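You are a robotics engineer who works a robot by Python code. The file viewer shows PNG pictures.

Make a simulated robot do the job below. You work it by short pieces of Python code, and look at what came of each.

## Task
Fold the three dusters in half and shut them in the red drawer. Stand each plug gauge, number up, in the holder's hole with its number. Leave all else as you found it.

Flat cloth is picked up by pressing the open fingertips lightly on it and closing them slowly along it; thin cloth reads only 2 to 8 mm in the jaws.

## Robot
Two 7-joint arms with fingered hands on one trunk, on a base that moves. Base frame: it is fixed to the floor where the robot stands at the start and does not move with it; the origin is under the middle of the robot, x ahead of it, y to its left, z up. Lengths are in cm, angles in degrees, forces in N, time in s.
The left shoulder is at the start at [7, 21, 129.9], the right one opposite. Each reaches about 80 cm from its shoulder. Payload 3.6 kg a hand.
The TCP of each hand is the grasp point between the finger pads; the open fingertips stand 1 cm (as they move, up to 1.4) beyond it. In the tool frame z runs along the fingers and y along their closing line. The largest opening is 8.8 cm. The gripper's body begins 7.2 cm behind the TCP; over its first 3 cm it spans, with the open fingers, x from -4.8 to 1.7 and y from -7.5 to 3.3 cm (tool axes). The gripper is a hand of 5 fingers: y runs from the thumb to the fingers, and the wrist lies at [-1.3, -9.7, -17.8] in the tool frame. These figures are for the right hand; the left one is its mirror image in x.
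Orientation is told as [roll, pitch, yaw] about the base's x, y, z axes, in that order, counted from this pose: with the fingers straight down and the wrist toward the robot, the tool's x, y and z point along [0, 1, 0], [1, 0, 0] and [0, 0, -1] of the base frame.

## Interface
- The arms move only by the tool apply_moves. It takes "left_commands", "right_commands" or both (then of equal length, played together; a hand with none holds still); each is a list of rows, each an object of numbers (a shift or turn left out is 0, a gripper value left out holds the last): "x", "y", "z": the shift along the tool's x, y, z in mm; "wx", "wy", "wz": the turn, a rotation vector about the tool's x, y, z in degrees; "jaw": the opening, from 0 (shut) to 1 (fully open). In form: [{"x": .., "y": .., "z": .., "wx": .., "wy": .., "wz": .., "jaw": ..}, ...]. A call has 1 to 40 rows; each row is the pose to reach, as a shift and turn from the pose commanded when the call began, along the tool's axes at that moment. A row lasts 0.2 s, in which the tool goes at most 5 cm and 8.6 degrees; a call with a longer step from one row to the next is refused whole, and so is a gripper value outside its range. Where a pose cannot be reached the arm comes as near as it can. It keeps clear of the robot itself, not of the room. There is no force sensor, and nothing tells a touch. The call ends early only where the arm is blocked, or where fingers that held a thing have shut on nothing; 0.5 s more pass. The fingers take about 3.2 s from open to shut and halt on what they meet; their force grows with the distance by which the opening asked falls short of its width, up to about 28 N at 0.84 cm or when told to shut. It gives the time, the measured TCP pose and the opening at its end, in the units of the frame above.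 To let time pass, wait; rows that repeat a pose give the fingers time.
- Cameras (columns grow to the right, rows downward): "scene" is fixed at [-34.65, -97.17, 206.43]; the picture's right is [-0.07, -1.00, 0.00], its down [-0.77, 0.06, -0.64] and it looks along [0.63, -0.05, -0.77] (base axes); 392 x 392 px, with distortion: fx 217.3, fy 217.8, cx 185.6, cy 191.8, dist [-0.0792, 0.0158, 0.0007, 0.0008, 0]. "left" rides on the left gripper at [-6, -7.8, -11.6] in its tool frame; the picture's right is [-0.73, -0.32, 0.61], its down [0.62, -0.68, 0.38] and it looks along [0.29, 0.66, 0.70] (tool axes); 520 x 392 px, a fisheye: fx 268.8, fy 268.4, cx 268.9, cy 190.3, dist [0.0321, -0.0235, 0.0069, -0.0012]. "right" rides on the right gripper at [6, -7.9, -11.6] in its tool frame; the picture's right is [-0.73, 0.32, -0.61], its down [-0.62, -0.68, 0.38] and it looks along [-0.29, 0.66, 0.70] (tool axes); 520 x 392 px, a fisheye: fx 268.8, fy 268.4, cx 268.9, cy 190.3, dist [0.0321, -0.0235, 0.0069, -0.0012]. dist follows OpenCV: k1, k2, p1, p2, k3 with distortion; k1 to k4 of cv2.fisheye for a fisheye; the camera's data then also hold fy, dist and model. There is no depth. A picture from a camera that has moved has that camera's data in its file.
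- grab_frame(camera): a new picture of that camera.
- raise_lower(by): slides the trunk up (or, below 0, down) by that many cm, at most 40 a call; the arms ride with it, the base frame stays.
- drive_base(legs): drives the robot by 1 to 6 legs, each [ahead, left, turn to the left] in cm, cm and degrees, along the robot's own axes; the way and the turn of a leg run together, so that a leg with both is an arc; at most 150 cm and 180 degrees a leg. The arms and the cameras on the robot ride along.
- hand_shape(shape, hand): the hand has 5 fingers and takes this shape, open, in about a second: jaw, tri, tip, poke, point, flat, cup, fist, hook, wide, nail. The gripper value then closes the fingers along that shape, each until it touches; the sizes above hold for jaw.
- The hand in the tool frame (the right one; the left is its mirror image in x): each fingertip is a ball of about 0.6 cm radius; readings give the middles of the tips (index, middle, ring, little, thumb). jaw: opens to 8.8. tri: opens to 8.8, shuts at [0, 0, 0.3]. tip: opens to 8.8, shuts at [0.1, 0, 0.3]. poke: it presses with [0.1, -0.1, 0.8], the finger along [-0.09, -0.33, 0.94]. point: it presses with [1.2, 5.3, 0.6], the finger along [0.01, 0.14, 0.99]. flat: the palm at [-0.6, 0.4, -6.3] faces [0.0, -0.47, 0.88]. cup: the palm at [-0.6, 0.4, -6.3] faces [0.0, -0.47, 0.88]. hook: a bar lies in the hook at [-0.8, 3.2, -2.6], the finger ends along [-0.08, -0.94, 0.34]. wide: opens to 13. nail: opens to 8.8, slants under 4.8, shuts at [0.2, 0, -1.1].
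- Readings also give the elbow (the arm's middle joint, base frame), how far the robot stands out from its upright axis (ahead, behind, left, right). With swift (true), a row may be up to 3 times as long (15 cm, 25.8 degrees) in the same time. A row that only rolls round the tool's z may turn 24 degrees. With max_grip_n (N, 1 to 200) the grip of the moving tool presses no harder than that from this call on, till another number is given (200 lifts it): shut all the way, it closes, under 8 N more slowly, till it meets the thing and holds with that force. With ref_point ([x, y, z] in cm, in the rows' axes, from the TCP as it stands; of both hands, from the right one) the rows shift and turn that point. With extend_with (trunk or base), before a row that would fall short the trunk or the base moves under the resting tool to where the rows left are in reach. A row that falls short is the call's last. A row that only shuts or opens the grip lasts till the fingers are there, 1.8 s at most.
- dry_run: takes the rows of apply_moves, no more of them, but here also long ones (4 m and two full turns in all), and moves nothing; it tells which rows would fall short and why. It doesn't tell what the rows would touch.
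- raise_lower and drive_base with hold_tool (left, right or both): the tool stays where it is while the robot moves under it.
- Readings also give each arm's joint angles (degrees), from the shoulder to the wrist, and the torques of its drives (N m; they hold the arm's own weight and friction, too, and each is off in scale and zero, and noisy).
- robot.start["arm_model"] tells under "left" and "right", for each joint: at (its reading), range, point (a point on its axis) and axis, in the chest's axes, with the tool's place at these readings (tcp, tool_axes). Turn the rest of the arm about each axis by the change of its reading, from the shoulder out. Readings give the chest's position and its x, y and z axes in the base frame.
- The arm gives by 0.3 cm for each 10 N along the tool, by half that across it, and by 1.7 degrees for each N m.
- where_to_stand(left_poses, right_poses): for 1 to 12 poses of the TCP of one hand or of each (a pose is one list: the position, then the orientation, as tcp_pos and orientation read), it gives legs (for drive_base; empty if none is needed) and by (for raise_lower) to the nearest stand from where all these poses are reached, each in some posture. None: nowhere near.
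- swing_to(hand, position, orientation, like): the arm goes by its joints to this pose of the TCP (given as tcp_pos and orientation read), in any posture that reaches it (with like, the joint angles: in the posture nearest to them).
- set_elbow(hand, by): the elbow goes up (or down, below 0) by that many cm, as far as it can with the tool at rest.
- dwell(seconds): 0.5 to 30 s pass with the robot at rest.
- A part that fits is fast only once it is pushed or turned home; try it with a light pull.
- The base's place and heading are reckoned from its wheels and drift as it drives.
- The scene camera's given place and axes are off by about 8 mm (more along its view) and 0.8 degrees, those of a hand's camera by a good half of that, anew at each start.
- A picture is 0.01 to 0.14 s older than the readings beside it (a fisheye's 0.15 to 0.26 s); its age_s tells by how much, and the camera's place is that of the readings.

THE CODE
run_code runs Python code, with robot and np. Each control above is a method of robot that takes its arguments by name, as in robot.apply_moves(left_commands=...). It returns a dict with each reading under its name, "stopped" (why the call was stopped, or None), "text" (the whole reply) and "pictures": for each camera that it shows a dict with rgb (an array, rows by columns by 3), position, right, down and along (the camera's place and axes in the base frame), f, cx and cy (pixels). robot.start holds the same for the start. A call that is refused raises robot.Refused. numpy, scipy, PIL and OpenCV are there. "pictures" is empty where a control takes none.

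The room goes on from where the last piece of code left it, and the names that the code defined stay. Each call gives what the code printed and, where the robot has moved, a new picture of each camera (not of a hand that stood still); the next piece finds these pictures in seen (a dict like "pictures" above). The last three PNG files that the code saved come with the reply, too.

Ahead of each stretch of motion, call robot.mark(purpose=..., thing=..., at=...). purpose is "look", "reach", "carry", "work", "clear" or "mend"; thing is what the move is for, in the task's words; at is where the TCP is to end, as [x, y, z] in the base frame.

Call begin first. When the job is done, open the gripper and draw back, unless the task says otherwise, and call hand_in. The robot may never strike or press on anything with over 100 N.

Request:
begin()

```text
The code runs in /workdir/runs/start0.
clock: 0.0
left_tcp_pos: [40.77, -5.02, 88.73]
left_orientation: [0.1, 0.0, 0.0]
left_finger_gap: 8.77
left_shape: jaw
left_fingertips: [[-0.51, 4.92, 0.21], [0.87, 5.04, 0.3], [2.3, 4.97, -0.05], [3.64, 4.85, -1.62], [-0.05, -5.0, 0.15]]
left_joint angles: [1.2, -6.9, -42.6, 103.5, -28.4, -80.4, 39.3]
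left_joint torques: [5.92, -5.35, 0.07, 4.84, -0.21, 0.42, -0.01]
left_elbow: [9.8, 15.4, 99.8]
right_tcp_pos: [34.16, -37.26, 84.48]
right_orientation: [0.0, 0.1, 0.1]
right_finger_gap: 8.77
right_shape: jaw
right_fingertips: [[0.54, 4.9, 0.18], [-0.92, 5.01, 0.19], [-2.34, 4.97, 0.0], [-3.62, 4.86, -1.57], [0.07, -5.01, 0.07]]
right_joint angles: [-35.0, 40.5, 9.4, 115.3, 30.5, -44.1, 13.7]
right_joint torques: [0.33, 6.84, 4.02, 3.7, -0.07, 0.5, 0.01]
right_elbow: [-3.8, -41.3, 109.5]
trunk travel left (down, up): [-83.5, 10.5]
robot x, y, heading: [-0.03, -0.18, -0.2]
stands out: [47.0, 27.0, 27.0, 48.0]
chest position: [0.12, -0.2, 129.93]
chest axes: [[1.0, 0.0, -0.0009], [0.0, 1.0, 0.0015], [0.0009, -0.0015, 1.0]]
at 0 s; pictures: scene, right, left
```

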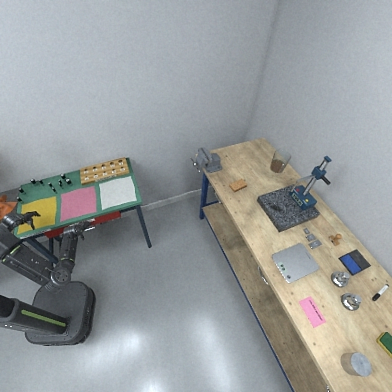

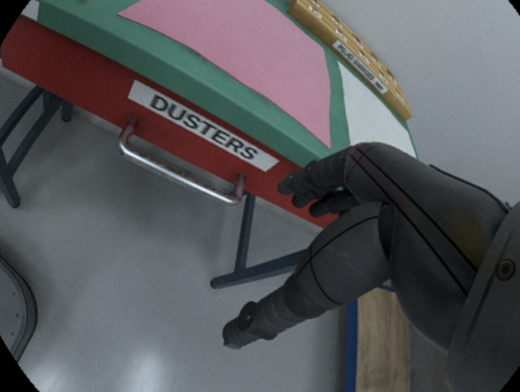

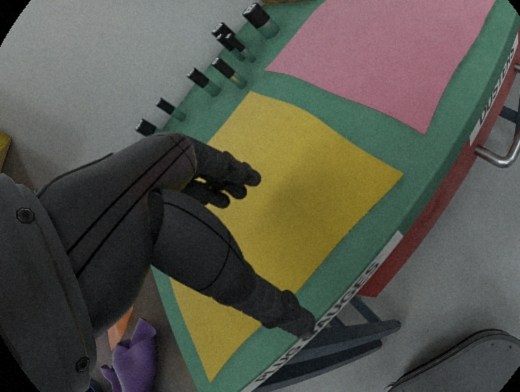

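```python
import cv2, json
from PIL import Image
s=robot.start
print(s.keys())
for k,v in s['pictures'].items():
    print(k,{a:(b if a!='rgb' else b.shape) for a,b in v.items()})
print(s['arm_model'])
def save(name,img,sc=1,crop=None):
    if crop is not None:
        x0,y0,x1,y1=crop; img=img[y0:y1,x0:x1]
    im=cv2.resize(img,None,fx=sc,fy=sc,interpolation=cv2.INTER_CUBIC)
    Image.fromarray(im).save(name)
P=s['pictures']
save('a.png',P['scene']['rgb'],6,(0,140,170,290))
save('b.png',P['left']['rgb'],2)
save('c.png',P['right']['rgb'],2)
print([m for m in dir(robot) if not m.startswith('_')])
```

```text
dict_keys(['stopped', 'text', 'clock', 'left_tcp_pos', 'left_orientation', 'left_finger_gap', 'left_shape', 'left_fingertips', 'left_joint angles', 'left_joint torques', 'left_elbow', 'right_tcp_pos', 'right_orientation', 'right_finger_gap', 'right_shape', 'right_fingertips', 'right_joint angles', 'right_joint torques', 'right_elbow', 'trunk travel left (down, up)', 'robot x, y, heading', 'stands out', 'chest position', 'chest axes', 'pictures', 'arm_model'])
scene {'position': array([-34.65, -97.17, 206.43]), 'right': array([-0.0717, -0.9974,  0.    ]), 'down': array([-0.7701,  0.0553, -0.6355]), 'along': array([ 0.6339, -0.0455, -0.7721]), 'f': 217.3, 'cx': 185.6, 'cy': 191.8, 'fy': 217.8, 'dist': array([-0.0792,  0.0158,  0.0007,  0.0008,  0.    ]), 'model': 'radial', 'age_s': 0.067, 'rgb': (392, 392, 3)}
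right {'position': array([ 26.32, -31.27,  96.13]), 'right': array([ 0.3247, -0.726 ,  0.6062]), 'down': array([-0.6814, -0.6241, -0.3824]), 'along': array([ 0.6559, -0.2889, -0.6973]), 'f': 268.8, 'cx': 268.9, 'cy': 190.3, 'fy': 268.4, 'dist': array([ 0.0321, -0.0235,  0.0069, -0.0012]), 'model': 'fisheye', 'age_s': 0.218, 'rgb': (392, 520, 3)}
left {'position': array([ 32.94, -11.01, 100.39]), 'right': array([-0.3236, -0.725 , -0.608 ]), 'down': array([-0.682 ,  0.6241, -0.3813]), 'along': array([ 0.6558,  0.2913, -0.6964]), 'f': 268.8, 'cx': 268.9, 'cy': 190.3, 'fy': 268.4, 'dist': array([ 0.0321, -0.0235,  0.0069, -0.0012]), 'model': 'fisheye', 'age_s': 0.203, 'rgb': (392, 520, 3)}
{'left': {'at': [1.21, -6.94, -42.58, 103.54, -28.35, -80.45, 39.33], 'range': [[-66.0, 170.0], [-23.0, 147.0], [-147.0, 147.0], [2.0, 144.0], [-164.0, 164.0], [-81.0, 81.0], [-172.0, 172.0]], 'point': [[6.88, 14.44, 0.0], [6.88, 21.23, -0.01], [7.08, 20.1, -9.14], [9.69, 15.52, -30.16], [16.86, 8.9, -29.84], [30.89, -3.46, -23.33], [34.21, -3.47, -27.72]], 'axis': [[0.0, -1.0, 0.0015], [0.9998, 0.0, 0.0221], [-0.0219, 0.1224, 0.9922], [-0.6785, -0.7308, 0.0752], [-0.7088, 0.6243, -0.3286], [-0.5054, -0.7743, -0.3809], [-0.603, 0.0011, 0.7978]], 'slides': [False, False, False, False, False, False, False], 'tcp': [40.61, -4.75, -41.1], 'tool_axes': [[-0.0003, 1.0, -0.0016], [1.0, 0.0003, 0.0015], [0.0015, -0.0016, -1.0]]}, 'right': {'at': [-35.01, 40.54, 9.42, 115.3, 30.54, -44.09, 13.65], 'range': [[-66.0, 170.0], [-23.0, 147.0], [-147.0, 147.0], [2.0, 144.0], [-164.0, 164.0], [-81.0, 81.0], [-172.0, 172.0]], 'point': [[6.88, -14.04, 0.04], [6.88, -20.83, 0.05], [2.87, -26.82, -5.67], [-3.95, -41.16, -20.42], [5.05, -41.49, -24.2], [24.3, -38.22, -27.49], [27.62, -38.23, -31.88]], 'axis':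 [[0.0, -1.0, 0.0015], [-0.8196, 0.0009, 0.5729], [-0.4354, -0.6509, -0.6219], [0.2332, -0.7488, 0.6204], [0.9722, 0.165, -0.1662], [0.1896, -0.9711, 0.145], [0.6026, -0.0015, -0.7981]], 'slides': [False, False, False, False, False, False, False], 'tcp': [34.01, -37.0, -45.26], 'tool_axes': [[-0.0013, 1.0, -0.0028], [1.0, 0.0013, 0.0009], [0.0009, -0.0028, -1.0]]}}
['Refused', 'start']
at 0 s; pictures: a.png, b.png, c.png
```

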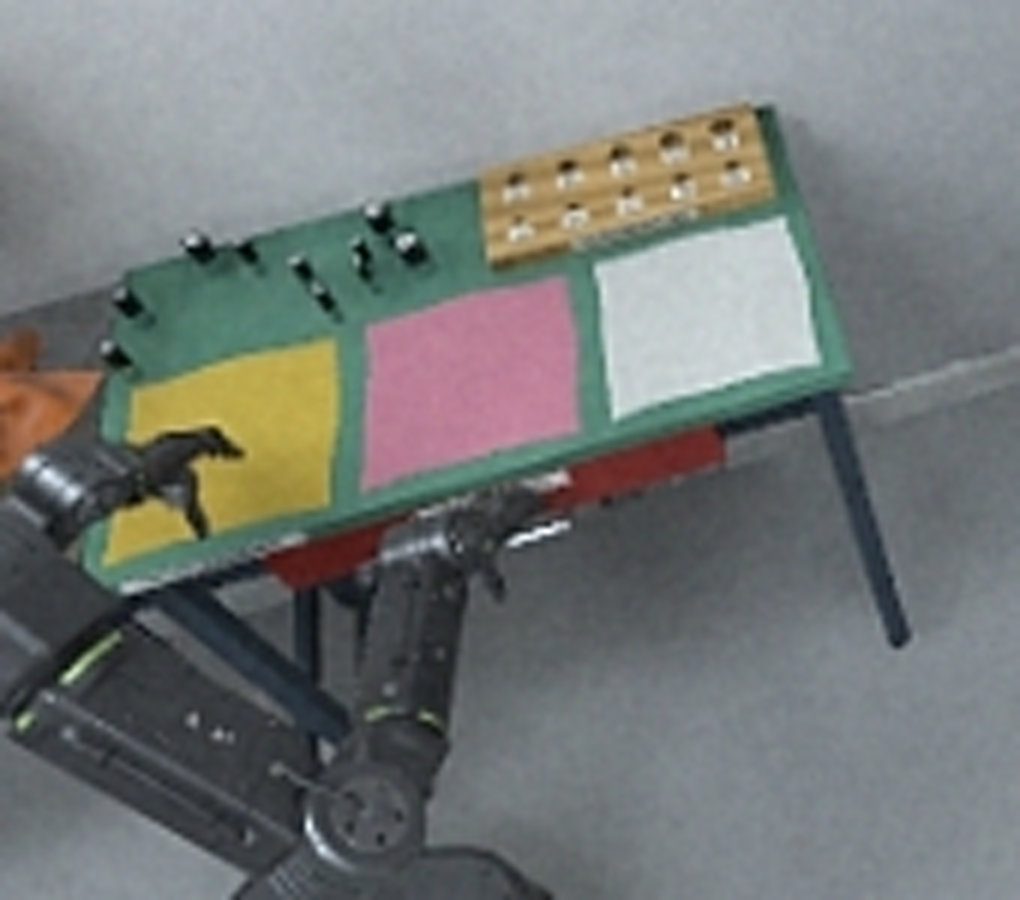

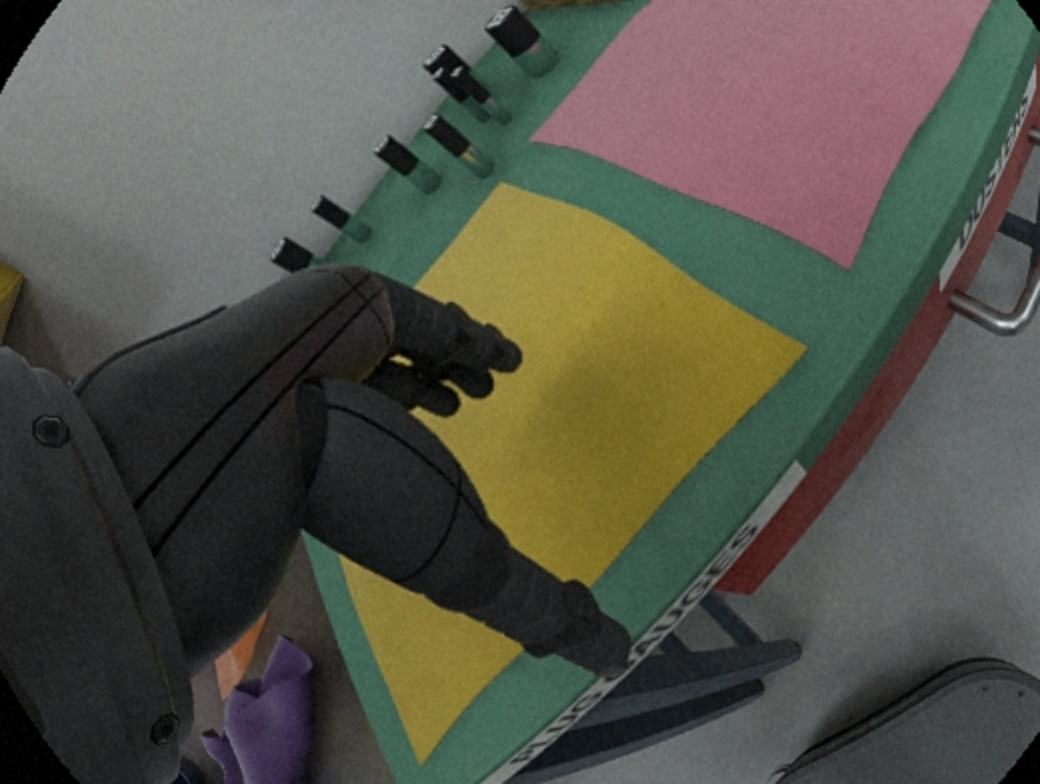

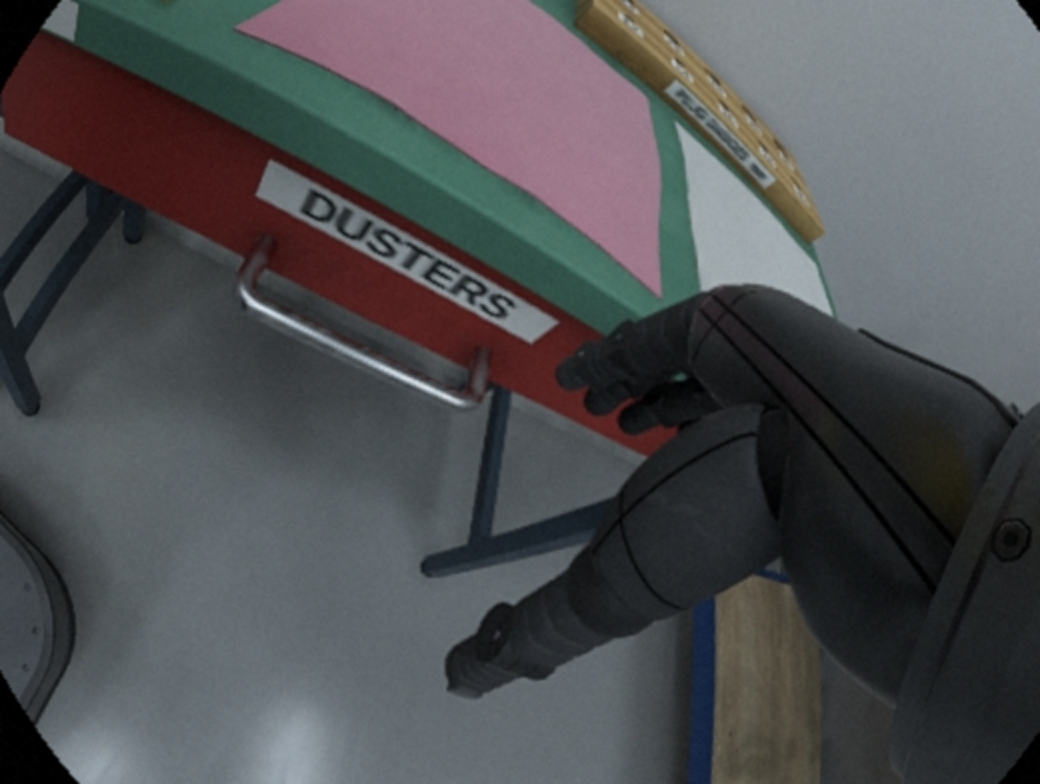

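```python
from scipy.spatial.transform import Rotation as Rot
from scipy.optimize import least_squares
def Kof(c): return np.array([[c['f'],0,c['cx']],[0,c.get('fy',c['f']),c['cy']],[0,0,1.]])
def Rof(c):
    R=np.stack([c['right'],c['down'],c['along']],1)
    U,_,Vt=np.linalg.svd(R); return U@Vt
def ray(c,uv):
    uv=np.array(uv,float).reshape(-1,1,2)
    if c['model']=='fisheye':
        d=np.array(c['dist']); 
        x=(uv[:,0,0]-c['cx'])/c['f']; y=(uv[:,0,1]-c['cy'])/c['fy']
        td=np.hypot(x,y); t=td.copy()
        for _ in range(20):
            f=t*(1+d[0]*t**2+d[1]*t**4+d[2]*t**6+d[3]*t**8)-td
            fp=1+3*d[0]*t**2+5*d[1]*t**4+7*d[2]*t**6+9*d[3]*t**8
            t=t-f/fp
        s_=np.sin(t)/np.maximum(td,1e-9)
        v=np.stack([x*s_,y*s_,np.cos(t)],1)
    else:
        n=cv2.undistortPoints(uv,Kof(c),np.array(c['dist']))[:,0]
        v=np.c_[n,np.ones(len(n))]; v/=np.linalg.norm(v,axis=1)[:,None]
    return v@Rof(c).T
def proj(c,X):
    X=np.array(X,float).reshape(-1,3); p=(X-c['position'])@Rof(c)
    d=np.array(c['dist'])
    if c['model']=='fisheye':
        r=np.hypot(p[:,0],p[:,1]); t=np.arctan2(r,p[:,2])
        td=t*(1+d[0]*t**2+d[1]*t**4+d[2]*t**6+d[3]*t**8); k=td/np.maximum(r,1e-9)
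        return np.stack([c['cx']+c['f']*p[:,0]*k,c['cy']+c['fy']*p[:,1]*k],1)
    x=p[:,0]/p[:,2]; y=p[:,1]/p[:,2]; r2=x*x+y*y
    k=1+d[0]*r2+d[1]*r2**2+d[4]*r2**3
    xd=x*k+2*d[2]*x*y+d[3]*(r2+2*x*x); yd=y*k+d[2]*(r2+2*y*y)+2*d[3]*x*y
    return np.stack([c['cx']+c['f']*xd,c['cy']+c['fy']*yd],1)
def onz(c,uv,z):
    r=ray(c,uv); t=(z-c['position'][2])/r[:,2]
    return c['position']+r*t[:,None]
def tri(obs):
    A=np.zeros((3,3)); b=np.zeros(3)
    for c,uv in obs:
        r=ray(c,uv)[0]; M=np.eye(3)-np.outer(r,r); A+=M; b+=M@c['position']
    X=np.linalg.solve(A,b)
    f=lambda X: np.concatenate([proj(c,X)[0]-np.array(uv) for c,uv in obs])
    o=least_squares(f,X); return o.x.round(2),o.fun.round(1)
def ortho(c,z,xr,yr,ppc=10):
    # picture: up = +x, left = +y
    xs=np.arange(xr[1],xr[0],-1/ppc); ys=np.arange(yr[1],yr[0],-1/ppc)
    Y,X=np.meshgrid(ys,xs)
    uv=proj(c,np.stack([X.ravel(),Y.ravel(),np.full(X.size,z)],1)).astype(np.float32)
    return cv2.remap(c['rgb'],uv[:,0].reshape(X.shape),uv[:,1].reshape(X.shape),cv2.INTER_CUBIC)
def grid(im,xr,yr,ppc,step=5):
    im=im.copy()
    for x in np.arange(np.ceil(xr[0]/step)*step,xr[1],step):
        r=int(round((xr[1]-x)*ppc)); cv2.line(im,(0,r),(12,r),(255,255,0),1); cv2.putText(im,'%g'%x,(14,r+4),0,0.4,(255,255,0),1)
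        for y in np.arange(np.ceil(yr[0]/step)*step,yr[1],step):
            q=int(round((yr[1]-y)*ppc)); cv2.circle(im,(q,r),1,(255,0,0),-1)
    for y in np.arange(np.ceil(yr[0]/step)*step,yr[1],step):
        q=int(round((yr[1]-y)*ppc)); cv2.line(im,(q,0),(q,10),(255,255,0),1); cv2.putText(im,'%g'%y,(q-10,22),0,0.4,(255,255,0),1)
    return im
np.set_printoptions(suppress=True,precision=2,linewidth=160)
S0,L0,R0=P['scene'],P['left'],P['right']
h=lambda u,v:((u+.5)/2-.5,(v+.5)/2-.5)
sc=lambda u,v:((u+.5)/6-.5,140+(v+.5)/6-.5)
print('pink NL',tri([(L0,h(850,268)),(R0,h(236,29))]),tri([(L0,h(850,268)),(R0,h(236,29)),(S0,sc(362,492))]))
print('pink NR',tri([(R0,h(661,297)),(S0,sc(580,430))]))
print('pink FL',tri([(L0,h(530,140)),(S0,sc(367,326))]))
print('yel NR',tri([(L0,h(806,349)),(S0,sc(330,503))]))
print('yel NL',tri([(L0,h(422,765)),(S0,sc(104,564))]))
print('yel FR',tri([(L0,h(501,182)),(S0,sc(335,338))]))
print('label L bottom',tri([(L0,h(945,290)),(R0,h(257,196))]))
print('handle L foot',tri([(L0,h(955,298)),(R0,h(265,243))]))
print('handle L bend',tri([(L0,h(1010,325)),(R0,h(246,298))]))
print('plug label end top',tri([(L0,h(796,461)),(R0,h(78,3))]))
print('drawer LB',tri([(L0,h(750,593)),(R0,h(5,133))]))
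```

```text
pink NL (array([ 44.16, -17.23,  81.7 ]), array([ 0.1,  0.4,  0.5, -0.2])) (array([ 44.2 , -17.23,  81.69]), array([-0.1,  0.2,  0.7, -0.2, -0.6,  4.3]))
pink NR (array([ 52.47, -42.35,  80.84]), array([ 0.2, -0.6,  2.2,  3.2]))
pink FL (array([ 71.86, -10.8 ,  80.61]), array([-0.4, -0.1,  1.4,  1.5]))
yel NR (array([ 43.15, -13.74,  81.05]), array([-0.3, -0.5, -0.3,  4.6]))
yel NL (array([35.19,  4.72, 87.11]), array([-0.3, -0.1,  1.5,  1.9]))
yel FR (array([70.57, -6.91, 80.34]), array([-0.4, -0. ,  1.4,  1.4]))
label L bottom (array([ 43.51, -22.16,  74.87]), array([ 0.3,  0.9,  0.8, -0.4]))
handle L foot (array([ 43.91, -23.48,  71.87]), array([ 0.5,  1.5,  1.4, -0.7]))
handle L bend (array([ 40.74, -24.91,  71.34]), array([ 0.3,  0.7,  0.7, -0.4]))
plug label end top (array([ 39.65, -10.73,  81.21]), array([ 0.1,  0.4,  0.5, -0.1]))
drawer LB (array([38.8 , -4.07, 69.01]), array([ 0.3,  1.4,  1.6, -0.4]))
at 0 s; pictures: none, as the robot has not moved
```

```python
xr=(25,110); yr=(-85,30)
for n,c in (('a',S0),('b',L0),('c',R0)):
    Image.fromarray(grid(ortho(c,81.5,xr,yr,9),xr,yr,9,10)).save(n+'.png')
```

```text
at 0 s; pictures: a.png, b.png, c.png
```

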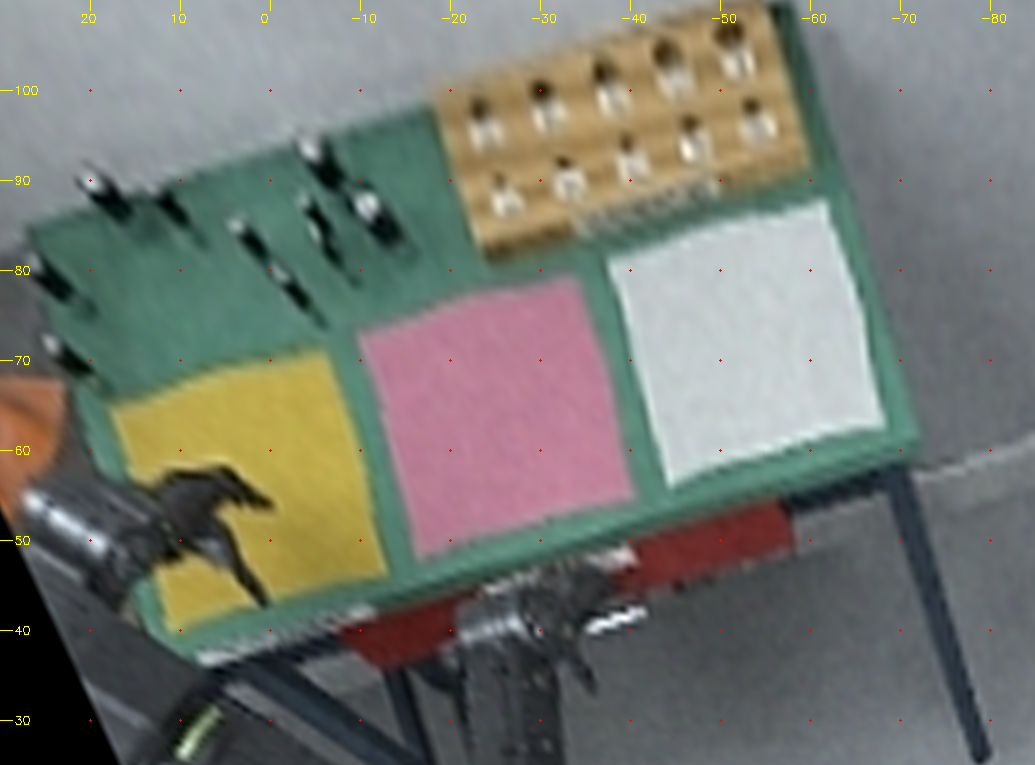

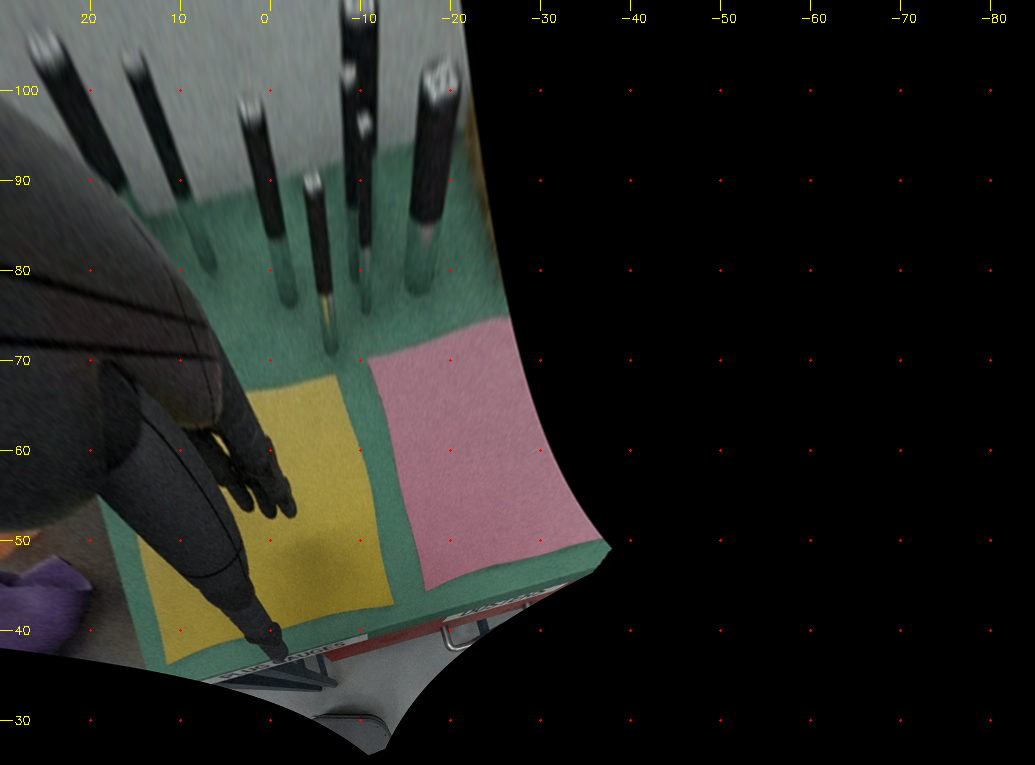

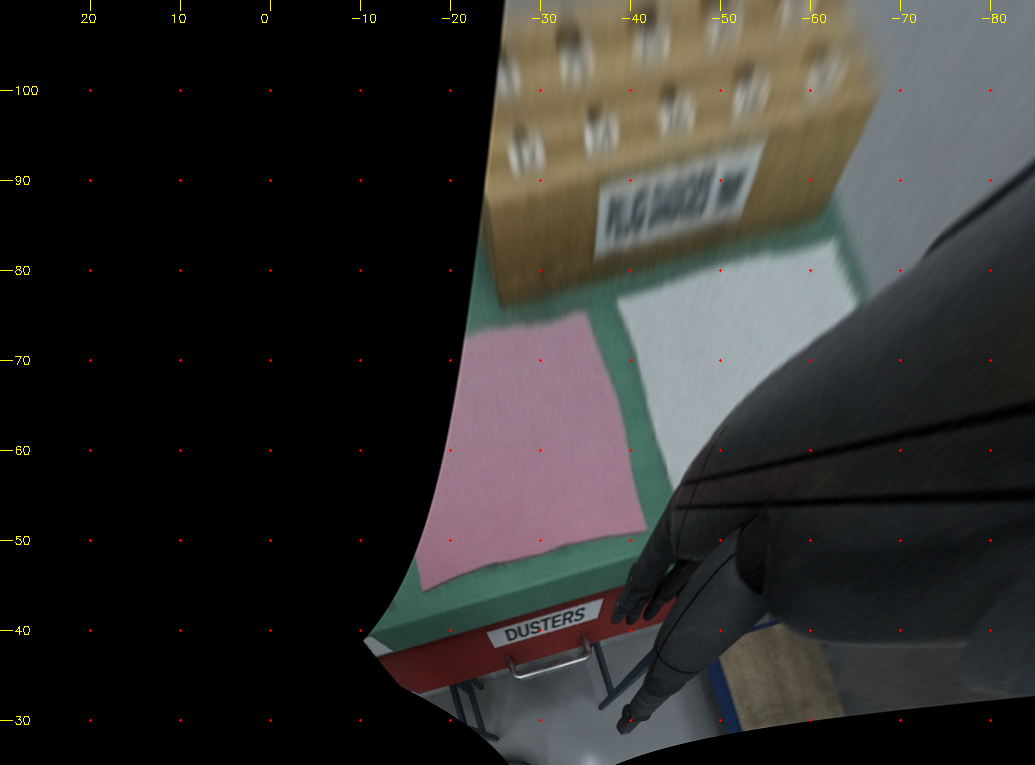

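```python
def gam(im,g=0.7): return (255*(im/255.)**g).astype(np.uint8)
save('a.png',gam(S0['rgb']),5,(0,150,180,360))
save('b.png',gam(R0['rgb']),4,(60,40,340,240))
save('c.png',gam(L0['rgb']),4,(300,20,520,320))
```

```text
at 0 s; pictures: a.png, b.png, c.png
```

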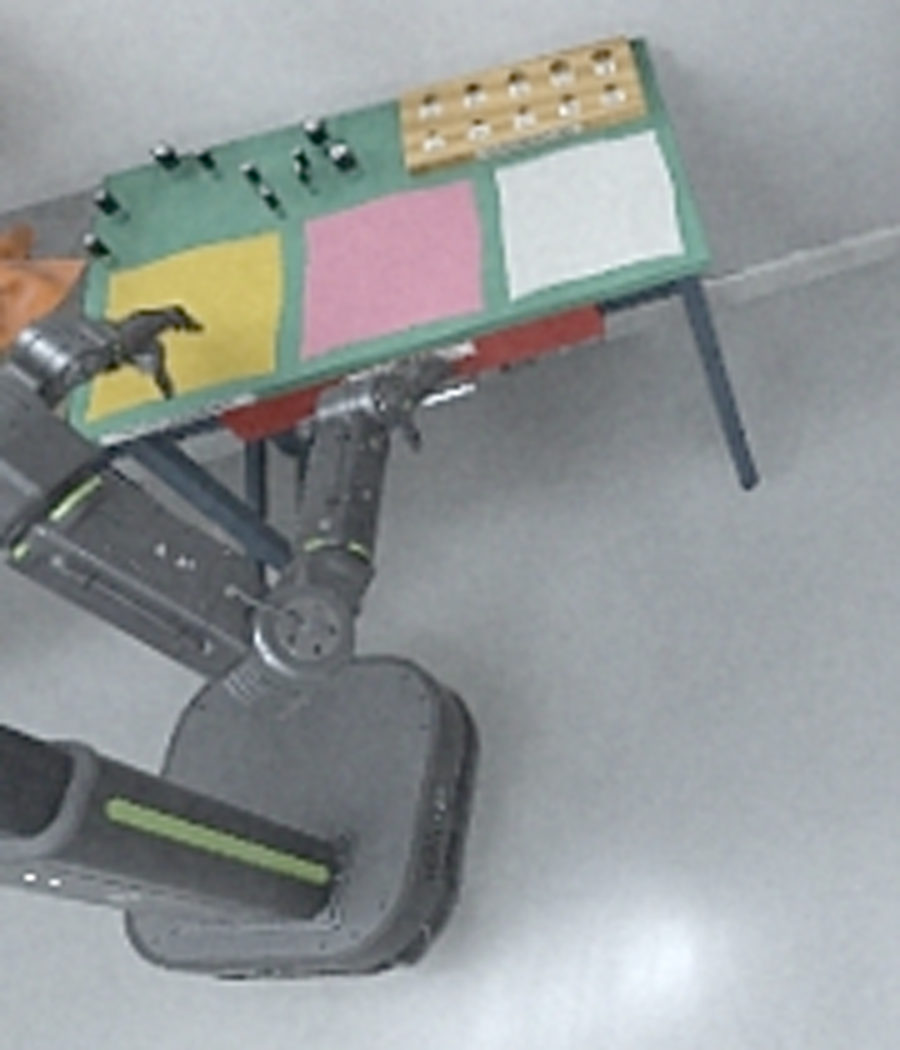

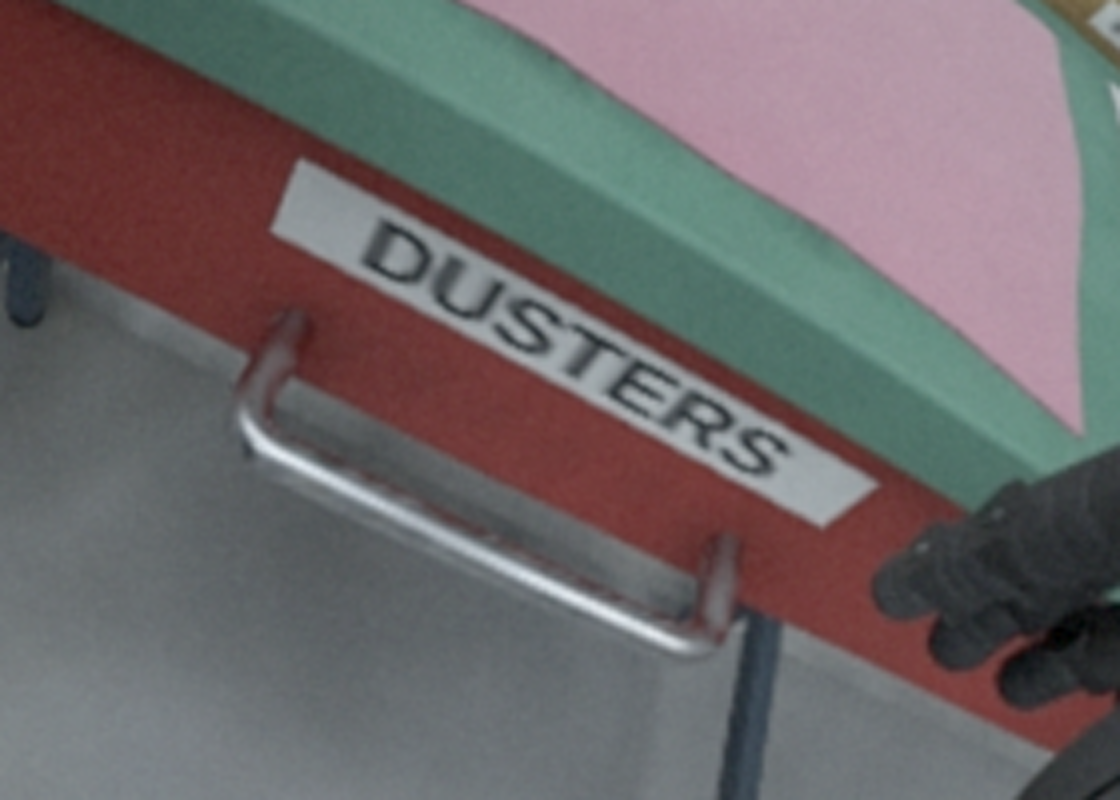

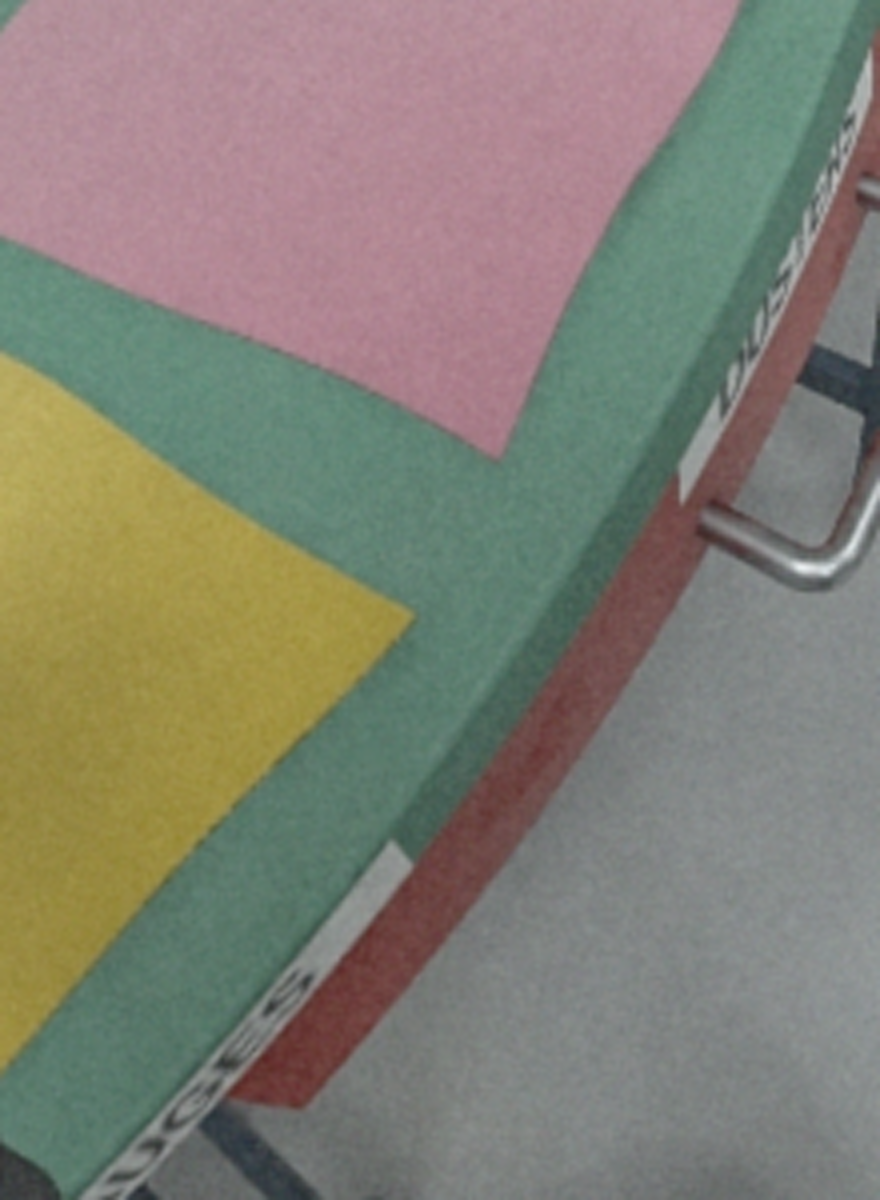

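```python
def z_(x0,y0,s): return lambda u,v:(x0+(u+.5)/s-.5,y0+(v+.5)/s-.5)
r4=z_(60,40,4); l4=z_(300,20,4); s5=z_(0,150,5)
ZT=81.6
# table front top edge
eR=onz(R0,[r4(300,10),r4(600,192),r4(900,376),r4(1040,468)],ZT); eL=onz(L0,[l4(390,820),l4(600,535),l4(845,5),l4(70,1190)],ZT)
print(eR,eL)
E=np.r_[eR,eL]; p=np.polyfit(E[:,1],E[:,0],1); print(p,np.degrees(np.arctan(-p[0])),E[:,0]-np.polyval(p,E[:,1]))
print('foot R',tri([(L0,l4(860,188)),(R0,r4(722,545))]))
print('foot L',tri([(L0,l4(706,518)),(R0,r4(292,322))]))
print('bend L',tri([(L0,l4(815,572)),(R0,r4(258,425))]))
print('label BL',tri([(L0,l4(683,505)),(R0,r4(272,232))]))
print('label BR',tri([(L0,l4(870,93)),(R0,r4(823,528))]))
print('pinkNL',tri([(L0,l4(500,461)),(R0,h(235,29))]))
# scene cam refinement from table-plane points
pts=[(onz(L0,[l4(500,461)],ZT)[0],sc(362,492)),(onz(R0,[r4(1084,437)],ZT)[0],sc(580,430)),(onz(L0,[h(530,140)],ZT)[0],sc(367,326)),
(onz(L0,[l4(415,616)],ZT)[0],sc(330,503)),(onz(L0,[h(422,765)],ZT)[0],sc(104,564)),(onz(L0,[h(501,182)],ZT)[0],sc(335,338)),(onz(R0,[h(648,97)],ZT)[0],sc(567,277)),(onz(R0,[h(676,122)],ZT)[0],sc(594,262))]
for X,uv in pts: print(X,onz(S0,[uv],ZT)[0]-X, proj(S0,X)[0]-uv)
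```

```text
[[ 42.78 -21.    81.6 ]
 [ 44.53 -28.39  81.6 ]
 [ 46.91 -36.24  81.6 ]
 [ 48.29 -40.78  81.6 ]] [[ 39.91 -10.95  81.6 ]
 [ 41.54 -17.46  81.6 ]
 [ 46.69 -34.16  81.6 ]
 [ 37.45  -2.27  81.6 ]]
[-0.28 36.77] 15.759715730480467 [ 0.09 -0.25 -0.08  0.02  0.06 -0.16  0.28  0.05]
foot R (array([ 47.98, -37.13,  71.87]), array([ 0.3,  1. ,  0.9, -0.5]))
foot L (array([ 44.02, -23.38,  71.84]), array([ 0.4,  1.1,  1. , -0.5]))
bend L (array([ 40.93, -24.77,  71.43]), array([-0.1, -0.4, -0.3,  0.2]))
label BL (array([ 43.65, -22.01,  74.65]), array([ 0.3,  0.9,  0.9, -0.4]))
label BR (array([ 48.56, -38.79,  74.65]), array([ 0.2,  0.7,  0.6, -0.3]))
pinkNL (array([ 44.14, -17.17,  81.66]), array([ 0.1,  0.2,  0.2, -0.1]))
[ 44.19 -17.2   81.6 ] [3.53 0.64 0.  ] [-0.55  4.42]
[ 51.01 -41.88  81.6 ] [3.74 1.25 0.  ] [0.8  4.38]
[ 69.79 -10.85  81.6 ] [2.82 0.94 0.  ] [0.14 2.86]
[ 42.82 -13.72  81.6 ] [3.64 0.55 0.  ] [-0.8   4.62]
[36.11 11.2  81.6 ] [ 3.78 -0.11  0.  ] [-2.39  5.08]
[68.1  -7.22 81.6 ] [2.83 0.95 0.  ] [0.1  2.91]
[ 75.4  -35.02  81.6 ] [3.57 0.65 0.  ] [-0.07  3.48]
[ 76.34 -38.56  81.6 ] [4.98 1.11 0.  ] [0.25 4.78]
at 0 s; pictures: none, as the robot has not moved
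```

```python
TH=16.0; O=np.array([45.36,-30.43,0.])
def Rz(a): return Rot.from_euler('z',a,degrees=True).as_matrix()
def T2B(u,v,z): return O+Rz(TH)@np.array([u,v,z],float)
def B2T(X): return (np.array(X,float)-O)@Rz(TH)
RB=np.array([[0,1,0],[1,0,0],[0,0,-1.]]).T
def ori(r,p,y): return Rot.from_euler('xyz',[r,p,y],degrees=True).as_matrix()@RB
def oriT(r,p,y): return Rz(TH)@ori(r,p,y)
def eul(R): return Rot.from_matrix(R@RB.T).as_euler('xyz',degrees=True)
AM=robot.start['arm_model']
def fk(hand,q):
    m=AM[hand]; R=np.eye(3); t=np.zeros(3); pts=[]
    for i in range(7):
        a=np.array(m['axis'][i]); a=a/np.linalg.norm(a); p=np.array(m['point'][i])
        pts.append(R@p+t)
        Ri=Rot.from_rotvec(a*np.radians(q[i]-m['at'][i])).as_matrix()
        t=t+R@(p-Ri@p); R=R@Ri
    return R@np.array(m['tcp'])+t, R@np.array(m['tool_axes']).T, np.array(pts)
def ik(hand,p,R,q0,mar=3):
    rg=np.array(AM[hand]['range']); lo=rg[:,0]+mar; hi=rg[:,1]-mar
    q0=np.clip(q0,lo+.01,hi-.01)
    def f(q):
        pp,RR,_=fk(hand,q)
        return np.r_[pp-p,np.degrees(Rot.from_matrix(RR@R.T).as_rotvec())*0.3,(q-q0)*0.002]
    o=least_squares(f,q0,bounds=(lo,hi),max_nfev=60)
    return o.x,np.linalg.norm(o.fun[:3]),np.linalg.norm(o.fun[3:6])/.3
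def ikT(hand,stand,pt,eu,q0=None):
    # stand=(u,v,heading rel. to table,chest z)
    if q0 is None: q0=np.array([10,25,-10 if hand=='left' else 10,80,0,-40,0.])
    Rr=Rz(stand[2]); p=Rr.T@(np.array(pt,float)-np.array([stand[0],stand[1],stand[3]])); R=Rr.T@ori(*eu)
    q,e,a=ik(hand,p,R,q0); el=Rr@fk(hand,q)[2][3]+np.array([stand[0],stand[1],stand[3]])
    return q.round(0),round(e,1),round(a,1),el.round(0)
print('robot in T',B2T([0,0,0]))
for nm,X in [('pink NL',[44.19,-17.2,81.6]),('pink NR',[51.01,-41.88,81.6]),('pink FL',[69.79,-10.85,81.6]),('pink FR',[75.4,-35.02,81.6]),('yNR',[42.82,-13.72,81.6]),('yNL',[36.11,11.2,81.6]),('yFR',[68.1,-7.22,81.6]),('wFL',[76.34,-38.56,81.6]),('drawer LB',[38.8,-4.07,69.0]),('bend',[40.93,-24.77,71.43])]: print(nm,B2T(X))
for cz in (130,122,115):
  for su in (-48,-55):
    st=(su,14,0,cz); print('stand',st)
    print(' handle',ikT('right',st,(-2.8,0,71.7),(0,-55,0)))
    print(' pulled',ikT('right',st,(-31,0,71.7),(0,-55,0)))
    print(' yel L',ikT('left',st,(15.5,39,82.5),(0,0,0)))
    print(' yel R',ikT('right',st,(15.5,21,82.5),(0,0,0)))
    print(' yel R up',ikT('right',st,(12,21,99),(0,0,0)))
    print(' drw L',ikT('left',st,(-20,21,84),(0,0,0)))
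    print(' drw R',ikT('right',st,(-8,3,71),(0,15,0)))
```

```text
robot in T [-35.22  41.75   0.  ]
pink NL [ 2.52 13.04 81.6 ]
pink NR [  2.28 -12.56  81.6 ]
pink FL [28.88 12.09 81.6 ]
pink FR [ 27.61 -12.69  81.6 ]
yNR [ 2.16 16.76 81.6 ]
yNL [ 2.58 42.57 81.6 ]
yFR [28.26 16.04 81.6 ]
wFL [ 27.54 -16.35  81.6 ]
drawer LB [ 0.96 27.15 69.  ]
bend [-2.7   6.66 71.43]
stand (-48, 14, 0, 130)
 handle (array([ 3., -6.,  1., 31., -1., 58., -5.]), np.float64(0.0), np.float64(0.0), array([-37.,  -4., 100.]))
 pulled (array([-33.,  -5.,  -3.,  47.,  -0.,  78.,  -6.]), np.float64(0.0), np.float64(0.1), array([-55.,  -4., 103.]))
 yel L (array([ 31.,  10.,  -9.,  55.,  12., -48.,   2.]), np.float64(0.0), np.float64(0.0), array([-23.,  40., 106.]))
 yel R (array([ 54., -20., -65.,  12.,  11., -36.,  57.]), np.float64(1.1), np.float64(2.3), array([-18.,   6., 115.]))
 yel R up (array([ 59.,   0., -68.,  69.,  21., -78.,  62.]), np.float64(0.0), np.float64(0.0), array([-14.,  -4., 115.]))
 drw L (array([-36.,  -3., -25., 124., -30., -57.,  23.]), np.float64(0.0), np.float64(0.0), array([-57.,  33., 104.]))
 drw R (array([ -4.,  -6.,  -8.,  81., -11., -56.,  11.]), np.float64(0.0), np.float64(0.0), array([-40.,  -3.,  99.]))
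stand (-55, 14, 0, 130)
 handle (array([19., -5., -4., 11.,  6., 59., -6.]), np.float64(0.8), np.float64(2.7), array([-35.,  -4., 102.]))
 pulled (array([-28.,  -5.,  -3.,  51.,  -0.,  69.,  -6.]), np.float64(0.0), np.float64(0.0), array([-60.,  -4., 102.]))
 yel L (array([ 56.,   7., -27.,  11.,  30., -26.,  -3.]), np.float64(1.2), np.float64(2.5), array([-21.,  38., 115.]))
 yel R (array([ 55., -18., -55.,  11.,   4., -28.,  55.]), np.float64(5.3), np.float64(9.1), array([-24.,   5., 115.]))
 yel R up (array([ 57., -20., -26.,  37.,  -9., -64.,  35.]), np.float64(0.0), np.float64(0.0), array([-23.,   5., 117.]))
 drw L (array([-22.,  -3., -23., 117., -24., -63.,  21.]), np.float64(0.0), np.float64(0.0), array([-57.,  32., 101.]))
 drw R (array([ 11.,  -3., -12.,  65.,  -7., -55.,  15.]), np.float64(0.0), np.float64(0.0), array([-40.,  -4., 101.]))
stand (-48, 14, 0, 122)
 handle (array([-15.,  -6.,  -2.,  72.,   0.,  34.,  -7.]), np.float64(0.0), np.float64(0.0), array([-46.,  -3.,  92.]))
 pulled (array([-51.,  -3.,  -6.,  80.,   2.,  62.,  -8.]), np.float64(0.0), np.float64(0.0), array([-63.,  -5., 100.]))
 yel L (array([ 31.,  13.,  -9.,  71.,  13., -64.,   4.]), np.float64(0.0), np.float64(0.0), array([-23.,  42.,  98.]))
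 yel R (array([ 45., -20., -25.,  40., -17., -58.,  38.]), np.float64(0.0), np.float64(0.0), array([-19.,   5., 104.]))
 yel R up (array([ 80.,   5., -86.,  74.,  45., -78.,  73.]), np.float64(0.0), np.float64(0.0), array([-11.,  -6., 117.]))
 drw L (array([-33.,  -1., -32., 139., -31., -74.,  21.]), np.float64(0.0), np.float64(0.0), array([-56.,  33.,  95.]))
 drw R (array([ -6.,  -4., -12.,  99., -10., -73.,  11.]), np.float64(0.0), np.float64(0.0), array([-41.,  -4.,  91.]))
stand (-55, 14, 0, 122)
 handle (array([-2., -7., -1., 61.,  0., 33., -7.]), np.float64(0.0), np.float64(0.0), array([-46.,  -3.,  91.]))
 pulled (array([-44.,  -4.,  -6.,  83.,   2.,  53.,  -8.]), np.float64(0.0), np.float64(0.0), array([-67.,  -5.,  98.]))
 yel L (array([ 49.,   8.,  -7.,  39.,  12., -51.,  -2.]), np.float64(0.0), np.float64(0.0), array([-23.,  39., 104.]))
 yel R (array([ 62., -20., -48.,  11.,   7., -37.,  46.]), np.float64(2.5), np.float64(5.9), array([-22.,   6., 111.]))
 yel R up (array([ 61., -18., -28.,  47.,  -3., -77.,  34.]), np.float64(0.0), np.float64(0.0), array([-22.,   4., 111.]))
 drw L (array([-20.,  -6., -25., 131., -25., -78.,  15.]), np.float64(0.0), np.float64(0.0), array([-56.,  31.,  93.]))
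 drw R (array([  7.,  -6.,  -9.,  85.,  -8., -71.,  10.]), np.float64(0.0), np.float64(0.0), array([-42.,  -3.,  92.]))
stand (-48, 14, 0, 115)
 handle (array([-22.,  -7.,  -3.,  93.,  -0.,  20.,  -7.]), np.float64(0.0), np.float64(0.0), array([-50.,  -3.,  86.]))
 pulled (array([ -39.,   35.,  -56.,  101., -121.,  -78.,  128.]), np.float64(0.0), np.float64(0.0), array([-56., -23.,  93.]))
 yel L (array([ 34.,  14.,  -8.,  80.,  14., -76.,   6.]), np.float64(0.0), np.float64(0.0), array([-22.,  42.,  92.]))
 yel R (array([ 45., -20., -24.,  54., -15., -71.,  33.]), np.float64(0.0), np.float64(0.0), array([-19.,   5.,  97.]))
 yel R up (array([ 93.,   5., -91.,  75.,  58., -78.,  74.]), np.float64(0.0), np.float64(0.0), array([-10.,  -7., 117.]))
 drw L (array([-36., -20., -37., 141., -48., -78.,   6.]), np.float64(2.4), np.float64(6.2), array([-56.,  23.,  91.]))
 drw R (array([ 35.,  39., -73., 112.,  24., -78.,  70.]), np.float64(0.0), np.float64(0.0), array([-26., -24.,  95.]))
stand (-55, 14, 0, 115)
 handle (array([-9., -8., -1., 83., -1., 18., -7.]), np.float64(0.0), np.float64(0.0), array([-50.,  -3.,  85.]))
 pulled (array([-54.,  -3.,  -7., 104.,   2.,  43.,  -9.]), np.float64(0.0), np.float64(0.0), array([-71.,  -5.,  95.]))
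 yel L (array([ 49.,  10.,  -8.,  53.,  12., -64.,   1.]), np.float64(0.0), np.float64(0.0), array([-23.,  40.,  97.]))
 yel R (array([ 71., -20., -63.,  12.,  29., -46.,  43.]), np.float64(1.0), np.float64(3.0), array([-21.,   6., 107.]))
 yel R up (array([ 81.,  -7., -66.,  48.,  38., -78.,  50.]), np.float64(0.0), np.float64(0.0), array([-18.,  -1., 112.]))
 drw L (array([-25., -20., -25., 140., -32., -78.,  -0.]), np.float64(0.6), np.float64(4.5), array([-58.,  24.,  88.]))
 drw R (array([ 31.,  30., -57.,  98.,  24., -78.,  53.]), np.float64(0.0), np.float64(0.0), array([-32., -20.,  92.]))
at 0 s; pictures: none, as the robot has not moved
```

```python
ST=dict(robot.start); CMD={}; JAW={'left':1.0,'right':1.0}; LOG=[]
def meas(hand,s=None):
    s=s or ST
    return np.array(s[hand+'_tcp_pos'],float),ori(*s[hand+'_orientation'])
def resync(hands=('left','right')):
    for hnd in hands: CMD[hnd]=meas(hnd)
resync()
def upd(r):
    for k,v in r.items():
        if k not in('pictures',): ST[k]=v
    if r.get('stopped'): print('STOPPED:',r['stopped'])
    return r
def show(hands=('left','right')):
    for hnd in hands:
        p,R=meas(hnd); pc,Rc=CMD[hnd]
        print(hnd,'T',B2T(p),'eul',eul(Rz(-TH)@R).round(1),'err',Rz(-TH)@(p-pc),'gap',ST[hnd+'_finger_gap'],'q',ST[hnd+'_joint angles'],'tq',ST[hnd+'_joint torques'])
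    b=ST['robot x, y, heading']; print('base T',B2T([b[0],b[1],0])[:2],round(b[2]-TH,2),'chest z',ST['chest position'][2],'t',ST['clock'])
def snap(cam,tag=''):
    r=robot.grab_frame(camera=cam); c=dict(r['pictures'][cam]); c['cam']=cam; c['tag']=tag; c['base']=list(ST['robot x, y, heading'])
    if cam!='scene':
        c['tcp']=meas(cam); c['tips']=np.array(ST[cam+'_fingertips']); c['gap']=ST[cam+'_finger_gap']
    LOG.append(c); c['i']=len(LOG)-1; return c
for k in ('left','right'):
    c=dict(P[k]); c.update(cam=k,tag='start',base=list(ST['robot x, y, heading']),tcp=meas(k),tips=np.array(ST[k+'_fingertips']),gap=8.77,i=len(LOG)); LOG.append(c)
def slerp(Ra,Rb,t): return Rot.from_rotvec(Rot.from_matrix(Rb@Ra.T).as_rotvec()*t).as_matrix()@Ra
def ang(Ra,Rb): return np.degrees(np.linalg.norm(Rot.from_matrix(Rb@Ra.T).as_rotvec()))
def rows_of(hand,poses):
    p0,R0_=CMD[hand]; out=[]
    for p,R,j in poses:
        d=R0_.T@(p-p0)*10; w=np.degrees(Rot.from_matrix(R0_.T@R).as_rotvec())
        row=dict(x=float(d[0]),y=float(d[1]),z=float(d[2]),wx=float(w[0]),wy=float(w[1]),wz=float(w[2]))
        if j is not None: row['jaw']=float(np.clip(j,0,1))
        out.append(row)
    return out
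def W(u,v,z,eu=None,j=None,vel=None):
    return dict(p=T2B(u,v,z),R=None if eu is None else (oriT(*eu) if len(np.shape(eu))==1 else Rz(TH)@eu),j=j,vel=vel)
def plan(wps,vel=4.0,wvel=7.5):
    # wps: hand -> list of waypoints (equal length); smooth rows through them
    hands=list(wps); n=len(wps[hands[0]]); K={}
    for hnd in hands:
        ks=[(CMD[hnd][0],CMD[hnd][1],JAW[hnd])]
        for w in wps[hnd]:
            ks.append((ks[-1][0] if w.get('p') is None else w['p'],ks[-1][1] if w.get('R') is None else w['R'],ks[-1][2] if w.get('j') is None else w['j']))
        K[hnd]=ks
    dur=[]
    for i in range(n):
        d=0.3
        for hnd in hands:
            a,b=K[hnd][i],K[hnd][i+1]; v=wps[hnd][i].get('vel') or vel
            d=max(d,np.linalg.norm(b[0]-a[0])/v,ang(a[1],b[1])/wvel,abs(b[2]-a[2])/0.075 if wps[hnd][i].get('jt',True) else 0)
        dur.append(d)
    cum=np.r_[0,np.cumsum(dur)]; Tt=cum[-1]
    if Tt>3: 
        N=int(np.ceil(Tt+1)); st=np.ones(N); st[0]=.55; st[-1]=.45
    else: 
        N=int(np.ceil(Tt)); st=np.ones(N)
    ss=np.cumsum(st); ss=ss/ss[-1]*Tt
    out={hnd:[] for hnd in hands}
    for s_ in ss:
        i=min(np.searchsorted(cum,s_-1e-9)-1,n-1); t=(s_-cum[i])/dur[i]
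        for hnd in hands:
            a,b=K[hnd][i],K[hnd][i+1]
            chg=any(abs(k[2]-K[hnd][0][2])>1e-6 for k in K[hnd])
            out[hnd].append((a[0]+(b[0]-a[0])*t,slerp(a[1],b[1],t),(a[2]+(b[2]-a[2])*t) if chg else None))
    return out
def play(tr,dry=False,**kw):
    n=len(next(iter(tr.values()))); r=None
    for k0 in range(0,n,40):
        args={hnd+'_commands':rows_of(hnd,tr[hnd][k0:k0+40]) for hnd in tr}
        if dry:
            r=robot.dry_run(**args); print(n,'rows:',r['text']); return r
        r=upd(robot.apply_moves(**args,**kw))
        for hnd in tr:
            last=tr[hnd][k0:k0+40][-1]; CMD[hnd]=(last[0],last[1])
            js=[x[2] for x in tr[hnd][k0:k0+40] if x[2] is not None]
            if js: JAW[hnd]=js[-1]
        if r.get('stopped'):
            print(r['text']); resync(list(tr)); raise RuntimeError('stopped')
    return r
def go(left=None,right=None,vel=4.0,wvel=7.5,dry=False,**kw):
    wps={k:v for k,v in (('left',left),('right',right)) if v is not None}
    return play(plan(wps,vel,wvel),dry,**kw)
def leg_to(u,v,hd=0):
    b=ST['robot x, y, heading']; X=T2B(u,v,0); d=Rz(-b[2])@np.array([X[0]-b[0],X[1]-b[1],0]); th=np.radians(TH+hd-b[2])
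    if abs(th)>1e-4:
        V=np.array([[np.sin(th),-(1-np.cos(th))],[1-np.cos(th),np.sin(th)]])/th; d=np.linalg.solve(V,d[:2])
    return [float(d[0]),float(d[1]),float(np.degrees(th))]
def drive(u,v,hd=0,**kw):
    r=upd(robot.drive_base(legs=[leg_to(u,v,hd)],**kw)); resync(); return r
def mark(purpose,thing,u,v,z): robot.mark(purpose=purpose,thing=thing,at=[float(x) for x in T2B(u,v,z)])
for cz in (130,126):
    st=(-48,23,0,cz)
    print(' handle',ikT('right',st,(-2.8,0,71.7),(0,-55,0)))
    print(' pulled',ikT('right',st,(-31,0,71.7),(0,-55,0)))
    print(' yel L',ikT('left',st,(15.3,38.5,82.5),(0,0,0)))
    print(' yel R',ikT('right',st,(15.3,20.5,82.5),(0,0,0)))
    print(' yel R up',ikT('right',st,(15,20.5,97),(0,0,0)))
mark('reach','red drawer handle',-2.8,0,71.7)
r=drive(-48,23,0); print(r['text']); show()
```

```text
handle (array([ 2.,  3.,  1., 32., -1., 57.,  4.]), np.float64(0.0), np.float64(0.0), array([-37.,   0., 100.]))
 pulled (array([-33.,   3.,   1.,  48.,   1.,  78.,   3.]), np.float64(0.0), np.float64(0.0), array([-55.,   0., 103.]))
 yel L (array([ 31.,   2., -15.,  56.,   1., -50.,  14.]), np.float64(0.0), np.float64(0.0), array([-23.,  45., 105.]))
 yel R (array([ 36., -16.,  -6.,  42., -23., -45.,  23.]), np.float64(0.0), np.float64(0.0), array([-21.,  11., 108.]))
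 yel R up (array([ 35., -16., -11.,  72., -17., -74.,  15.]), np.float64(0.0), np.float64(0.0), array([-22.,  11., 108.]))
 handle (array([-9.,  4., -0., 57.,  1., 43.,  3.]), np.float64(0.0), np.float64(0.0), array([-43.,  -0.,  95.]))
 pulled (array([-43.,   4.,   1.,  67.,   2.,  69.,   2.]), np.float64(0.0), np.float64(0.0), array([-60.,   0., 102.]))
 yel L (array([ 30.,   3., -15.,  65.,   2., -58.,  14.]), np.float64(0.0), np.float64(0.0), array([-23.,  45., 101.]))
 yel R (array([ 35., -13., -15.,  54., -15., -55.,  24.]), np.float64(0.0), np.float64(0.0), array([-22.,  10., 103.]))
 yel R up (array([ 56.,  12., -58.,  76.,  23., -78.,  50.]), np.float64(0.0), np.float64(0.0), array([-15.,  -2., 110.]))
clock: 2.2
left_tcp_pos: [34.14, -14.37, 88.76]
left_orientation: [0.2, 0.1, 16.6]
left_finger_gap: 8.77
left_shape: jaw
left_fingertips: [[-0.51, 4.92, 0.21], [0.87, 5.04, 0.3], [2.3, 4.97, -0.05], [3.64, 4.85, -1.62], [-0.05, -5.0, 0.15]]
left_joint angles: [1.3, -7.0, -42.6, 103.4, -28.4, -80.6, 39.3]
left_joint torques: [5.55, -4.84, 0.44, 5.03, -0.15, 0.48, -0.04]
left_elbow: [-1.3, -3.6, 99.8]
right_tcp_pos: [36.95, -47.13, 84.46]
right_orientation: [0.1, 0.1, 16.6]
right_finger_gap: 8.77
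right_shape: jaw
right_fingertips: [[0.54, 4.9, 0.18], [-0.92, 5.01, 0.19], [-2.34, 4.97, 0.0], [-3.62, 4.86, -1.57], [0.07, -5.01, 0.07]]
right_joint angles: [-35.0, 40.6, 9.4, 115.3, 30.7, -44.1, 13.7]
right_joint torques: [0.54, 6.24, 3.88, 4.13, -0.12, 0.48, 0.03]
right_elbow: [1.7, -61.8, 109.5]
trunk travel left (down, up): [-83.5, 10.5]
robot x, y, heading: [-6.97, -20.89, 16.5]
stands out: [47.0, 27.0, 27.0, 49.0]
chest position: [-6.22, -21.34, 129.93]
chest axes: [[0.9586, 0.2847, -0.0006], [-0.2847, 0.9586, 0.0027], [0.0013, -0.0024, 1.0]]
left T [-6.36 18.53 88.76] eul [0.2 0.1 0.6] err [0. 0. 0.] gap 8.77 q [1.3, -7.0, -42.6, 103.4, -28.4, -80.6, 39.3] tq [5.55, -4.84, 0.44, 5.03, -0.15, 0.48, -0.04]
right T [-12.69 -13.73  84.46] eul [0.1 0.1 0.6] err [0. 0. 0.] gap 8.77 q [-35.0, 40.6, 9.4, 115.3, 30.7, -44.1, 13.7] tq [0.54, 6.24, 3.88, 4.13, -0.12, 0.48, 0.03]
base T [-47.67  23.59] 0.5 chest z 129.93 t 2.2
at 2 s; pictures: scene, right, left
```

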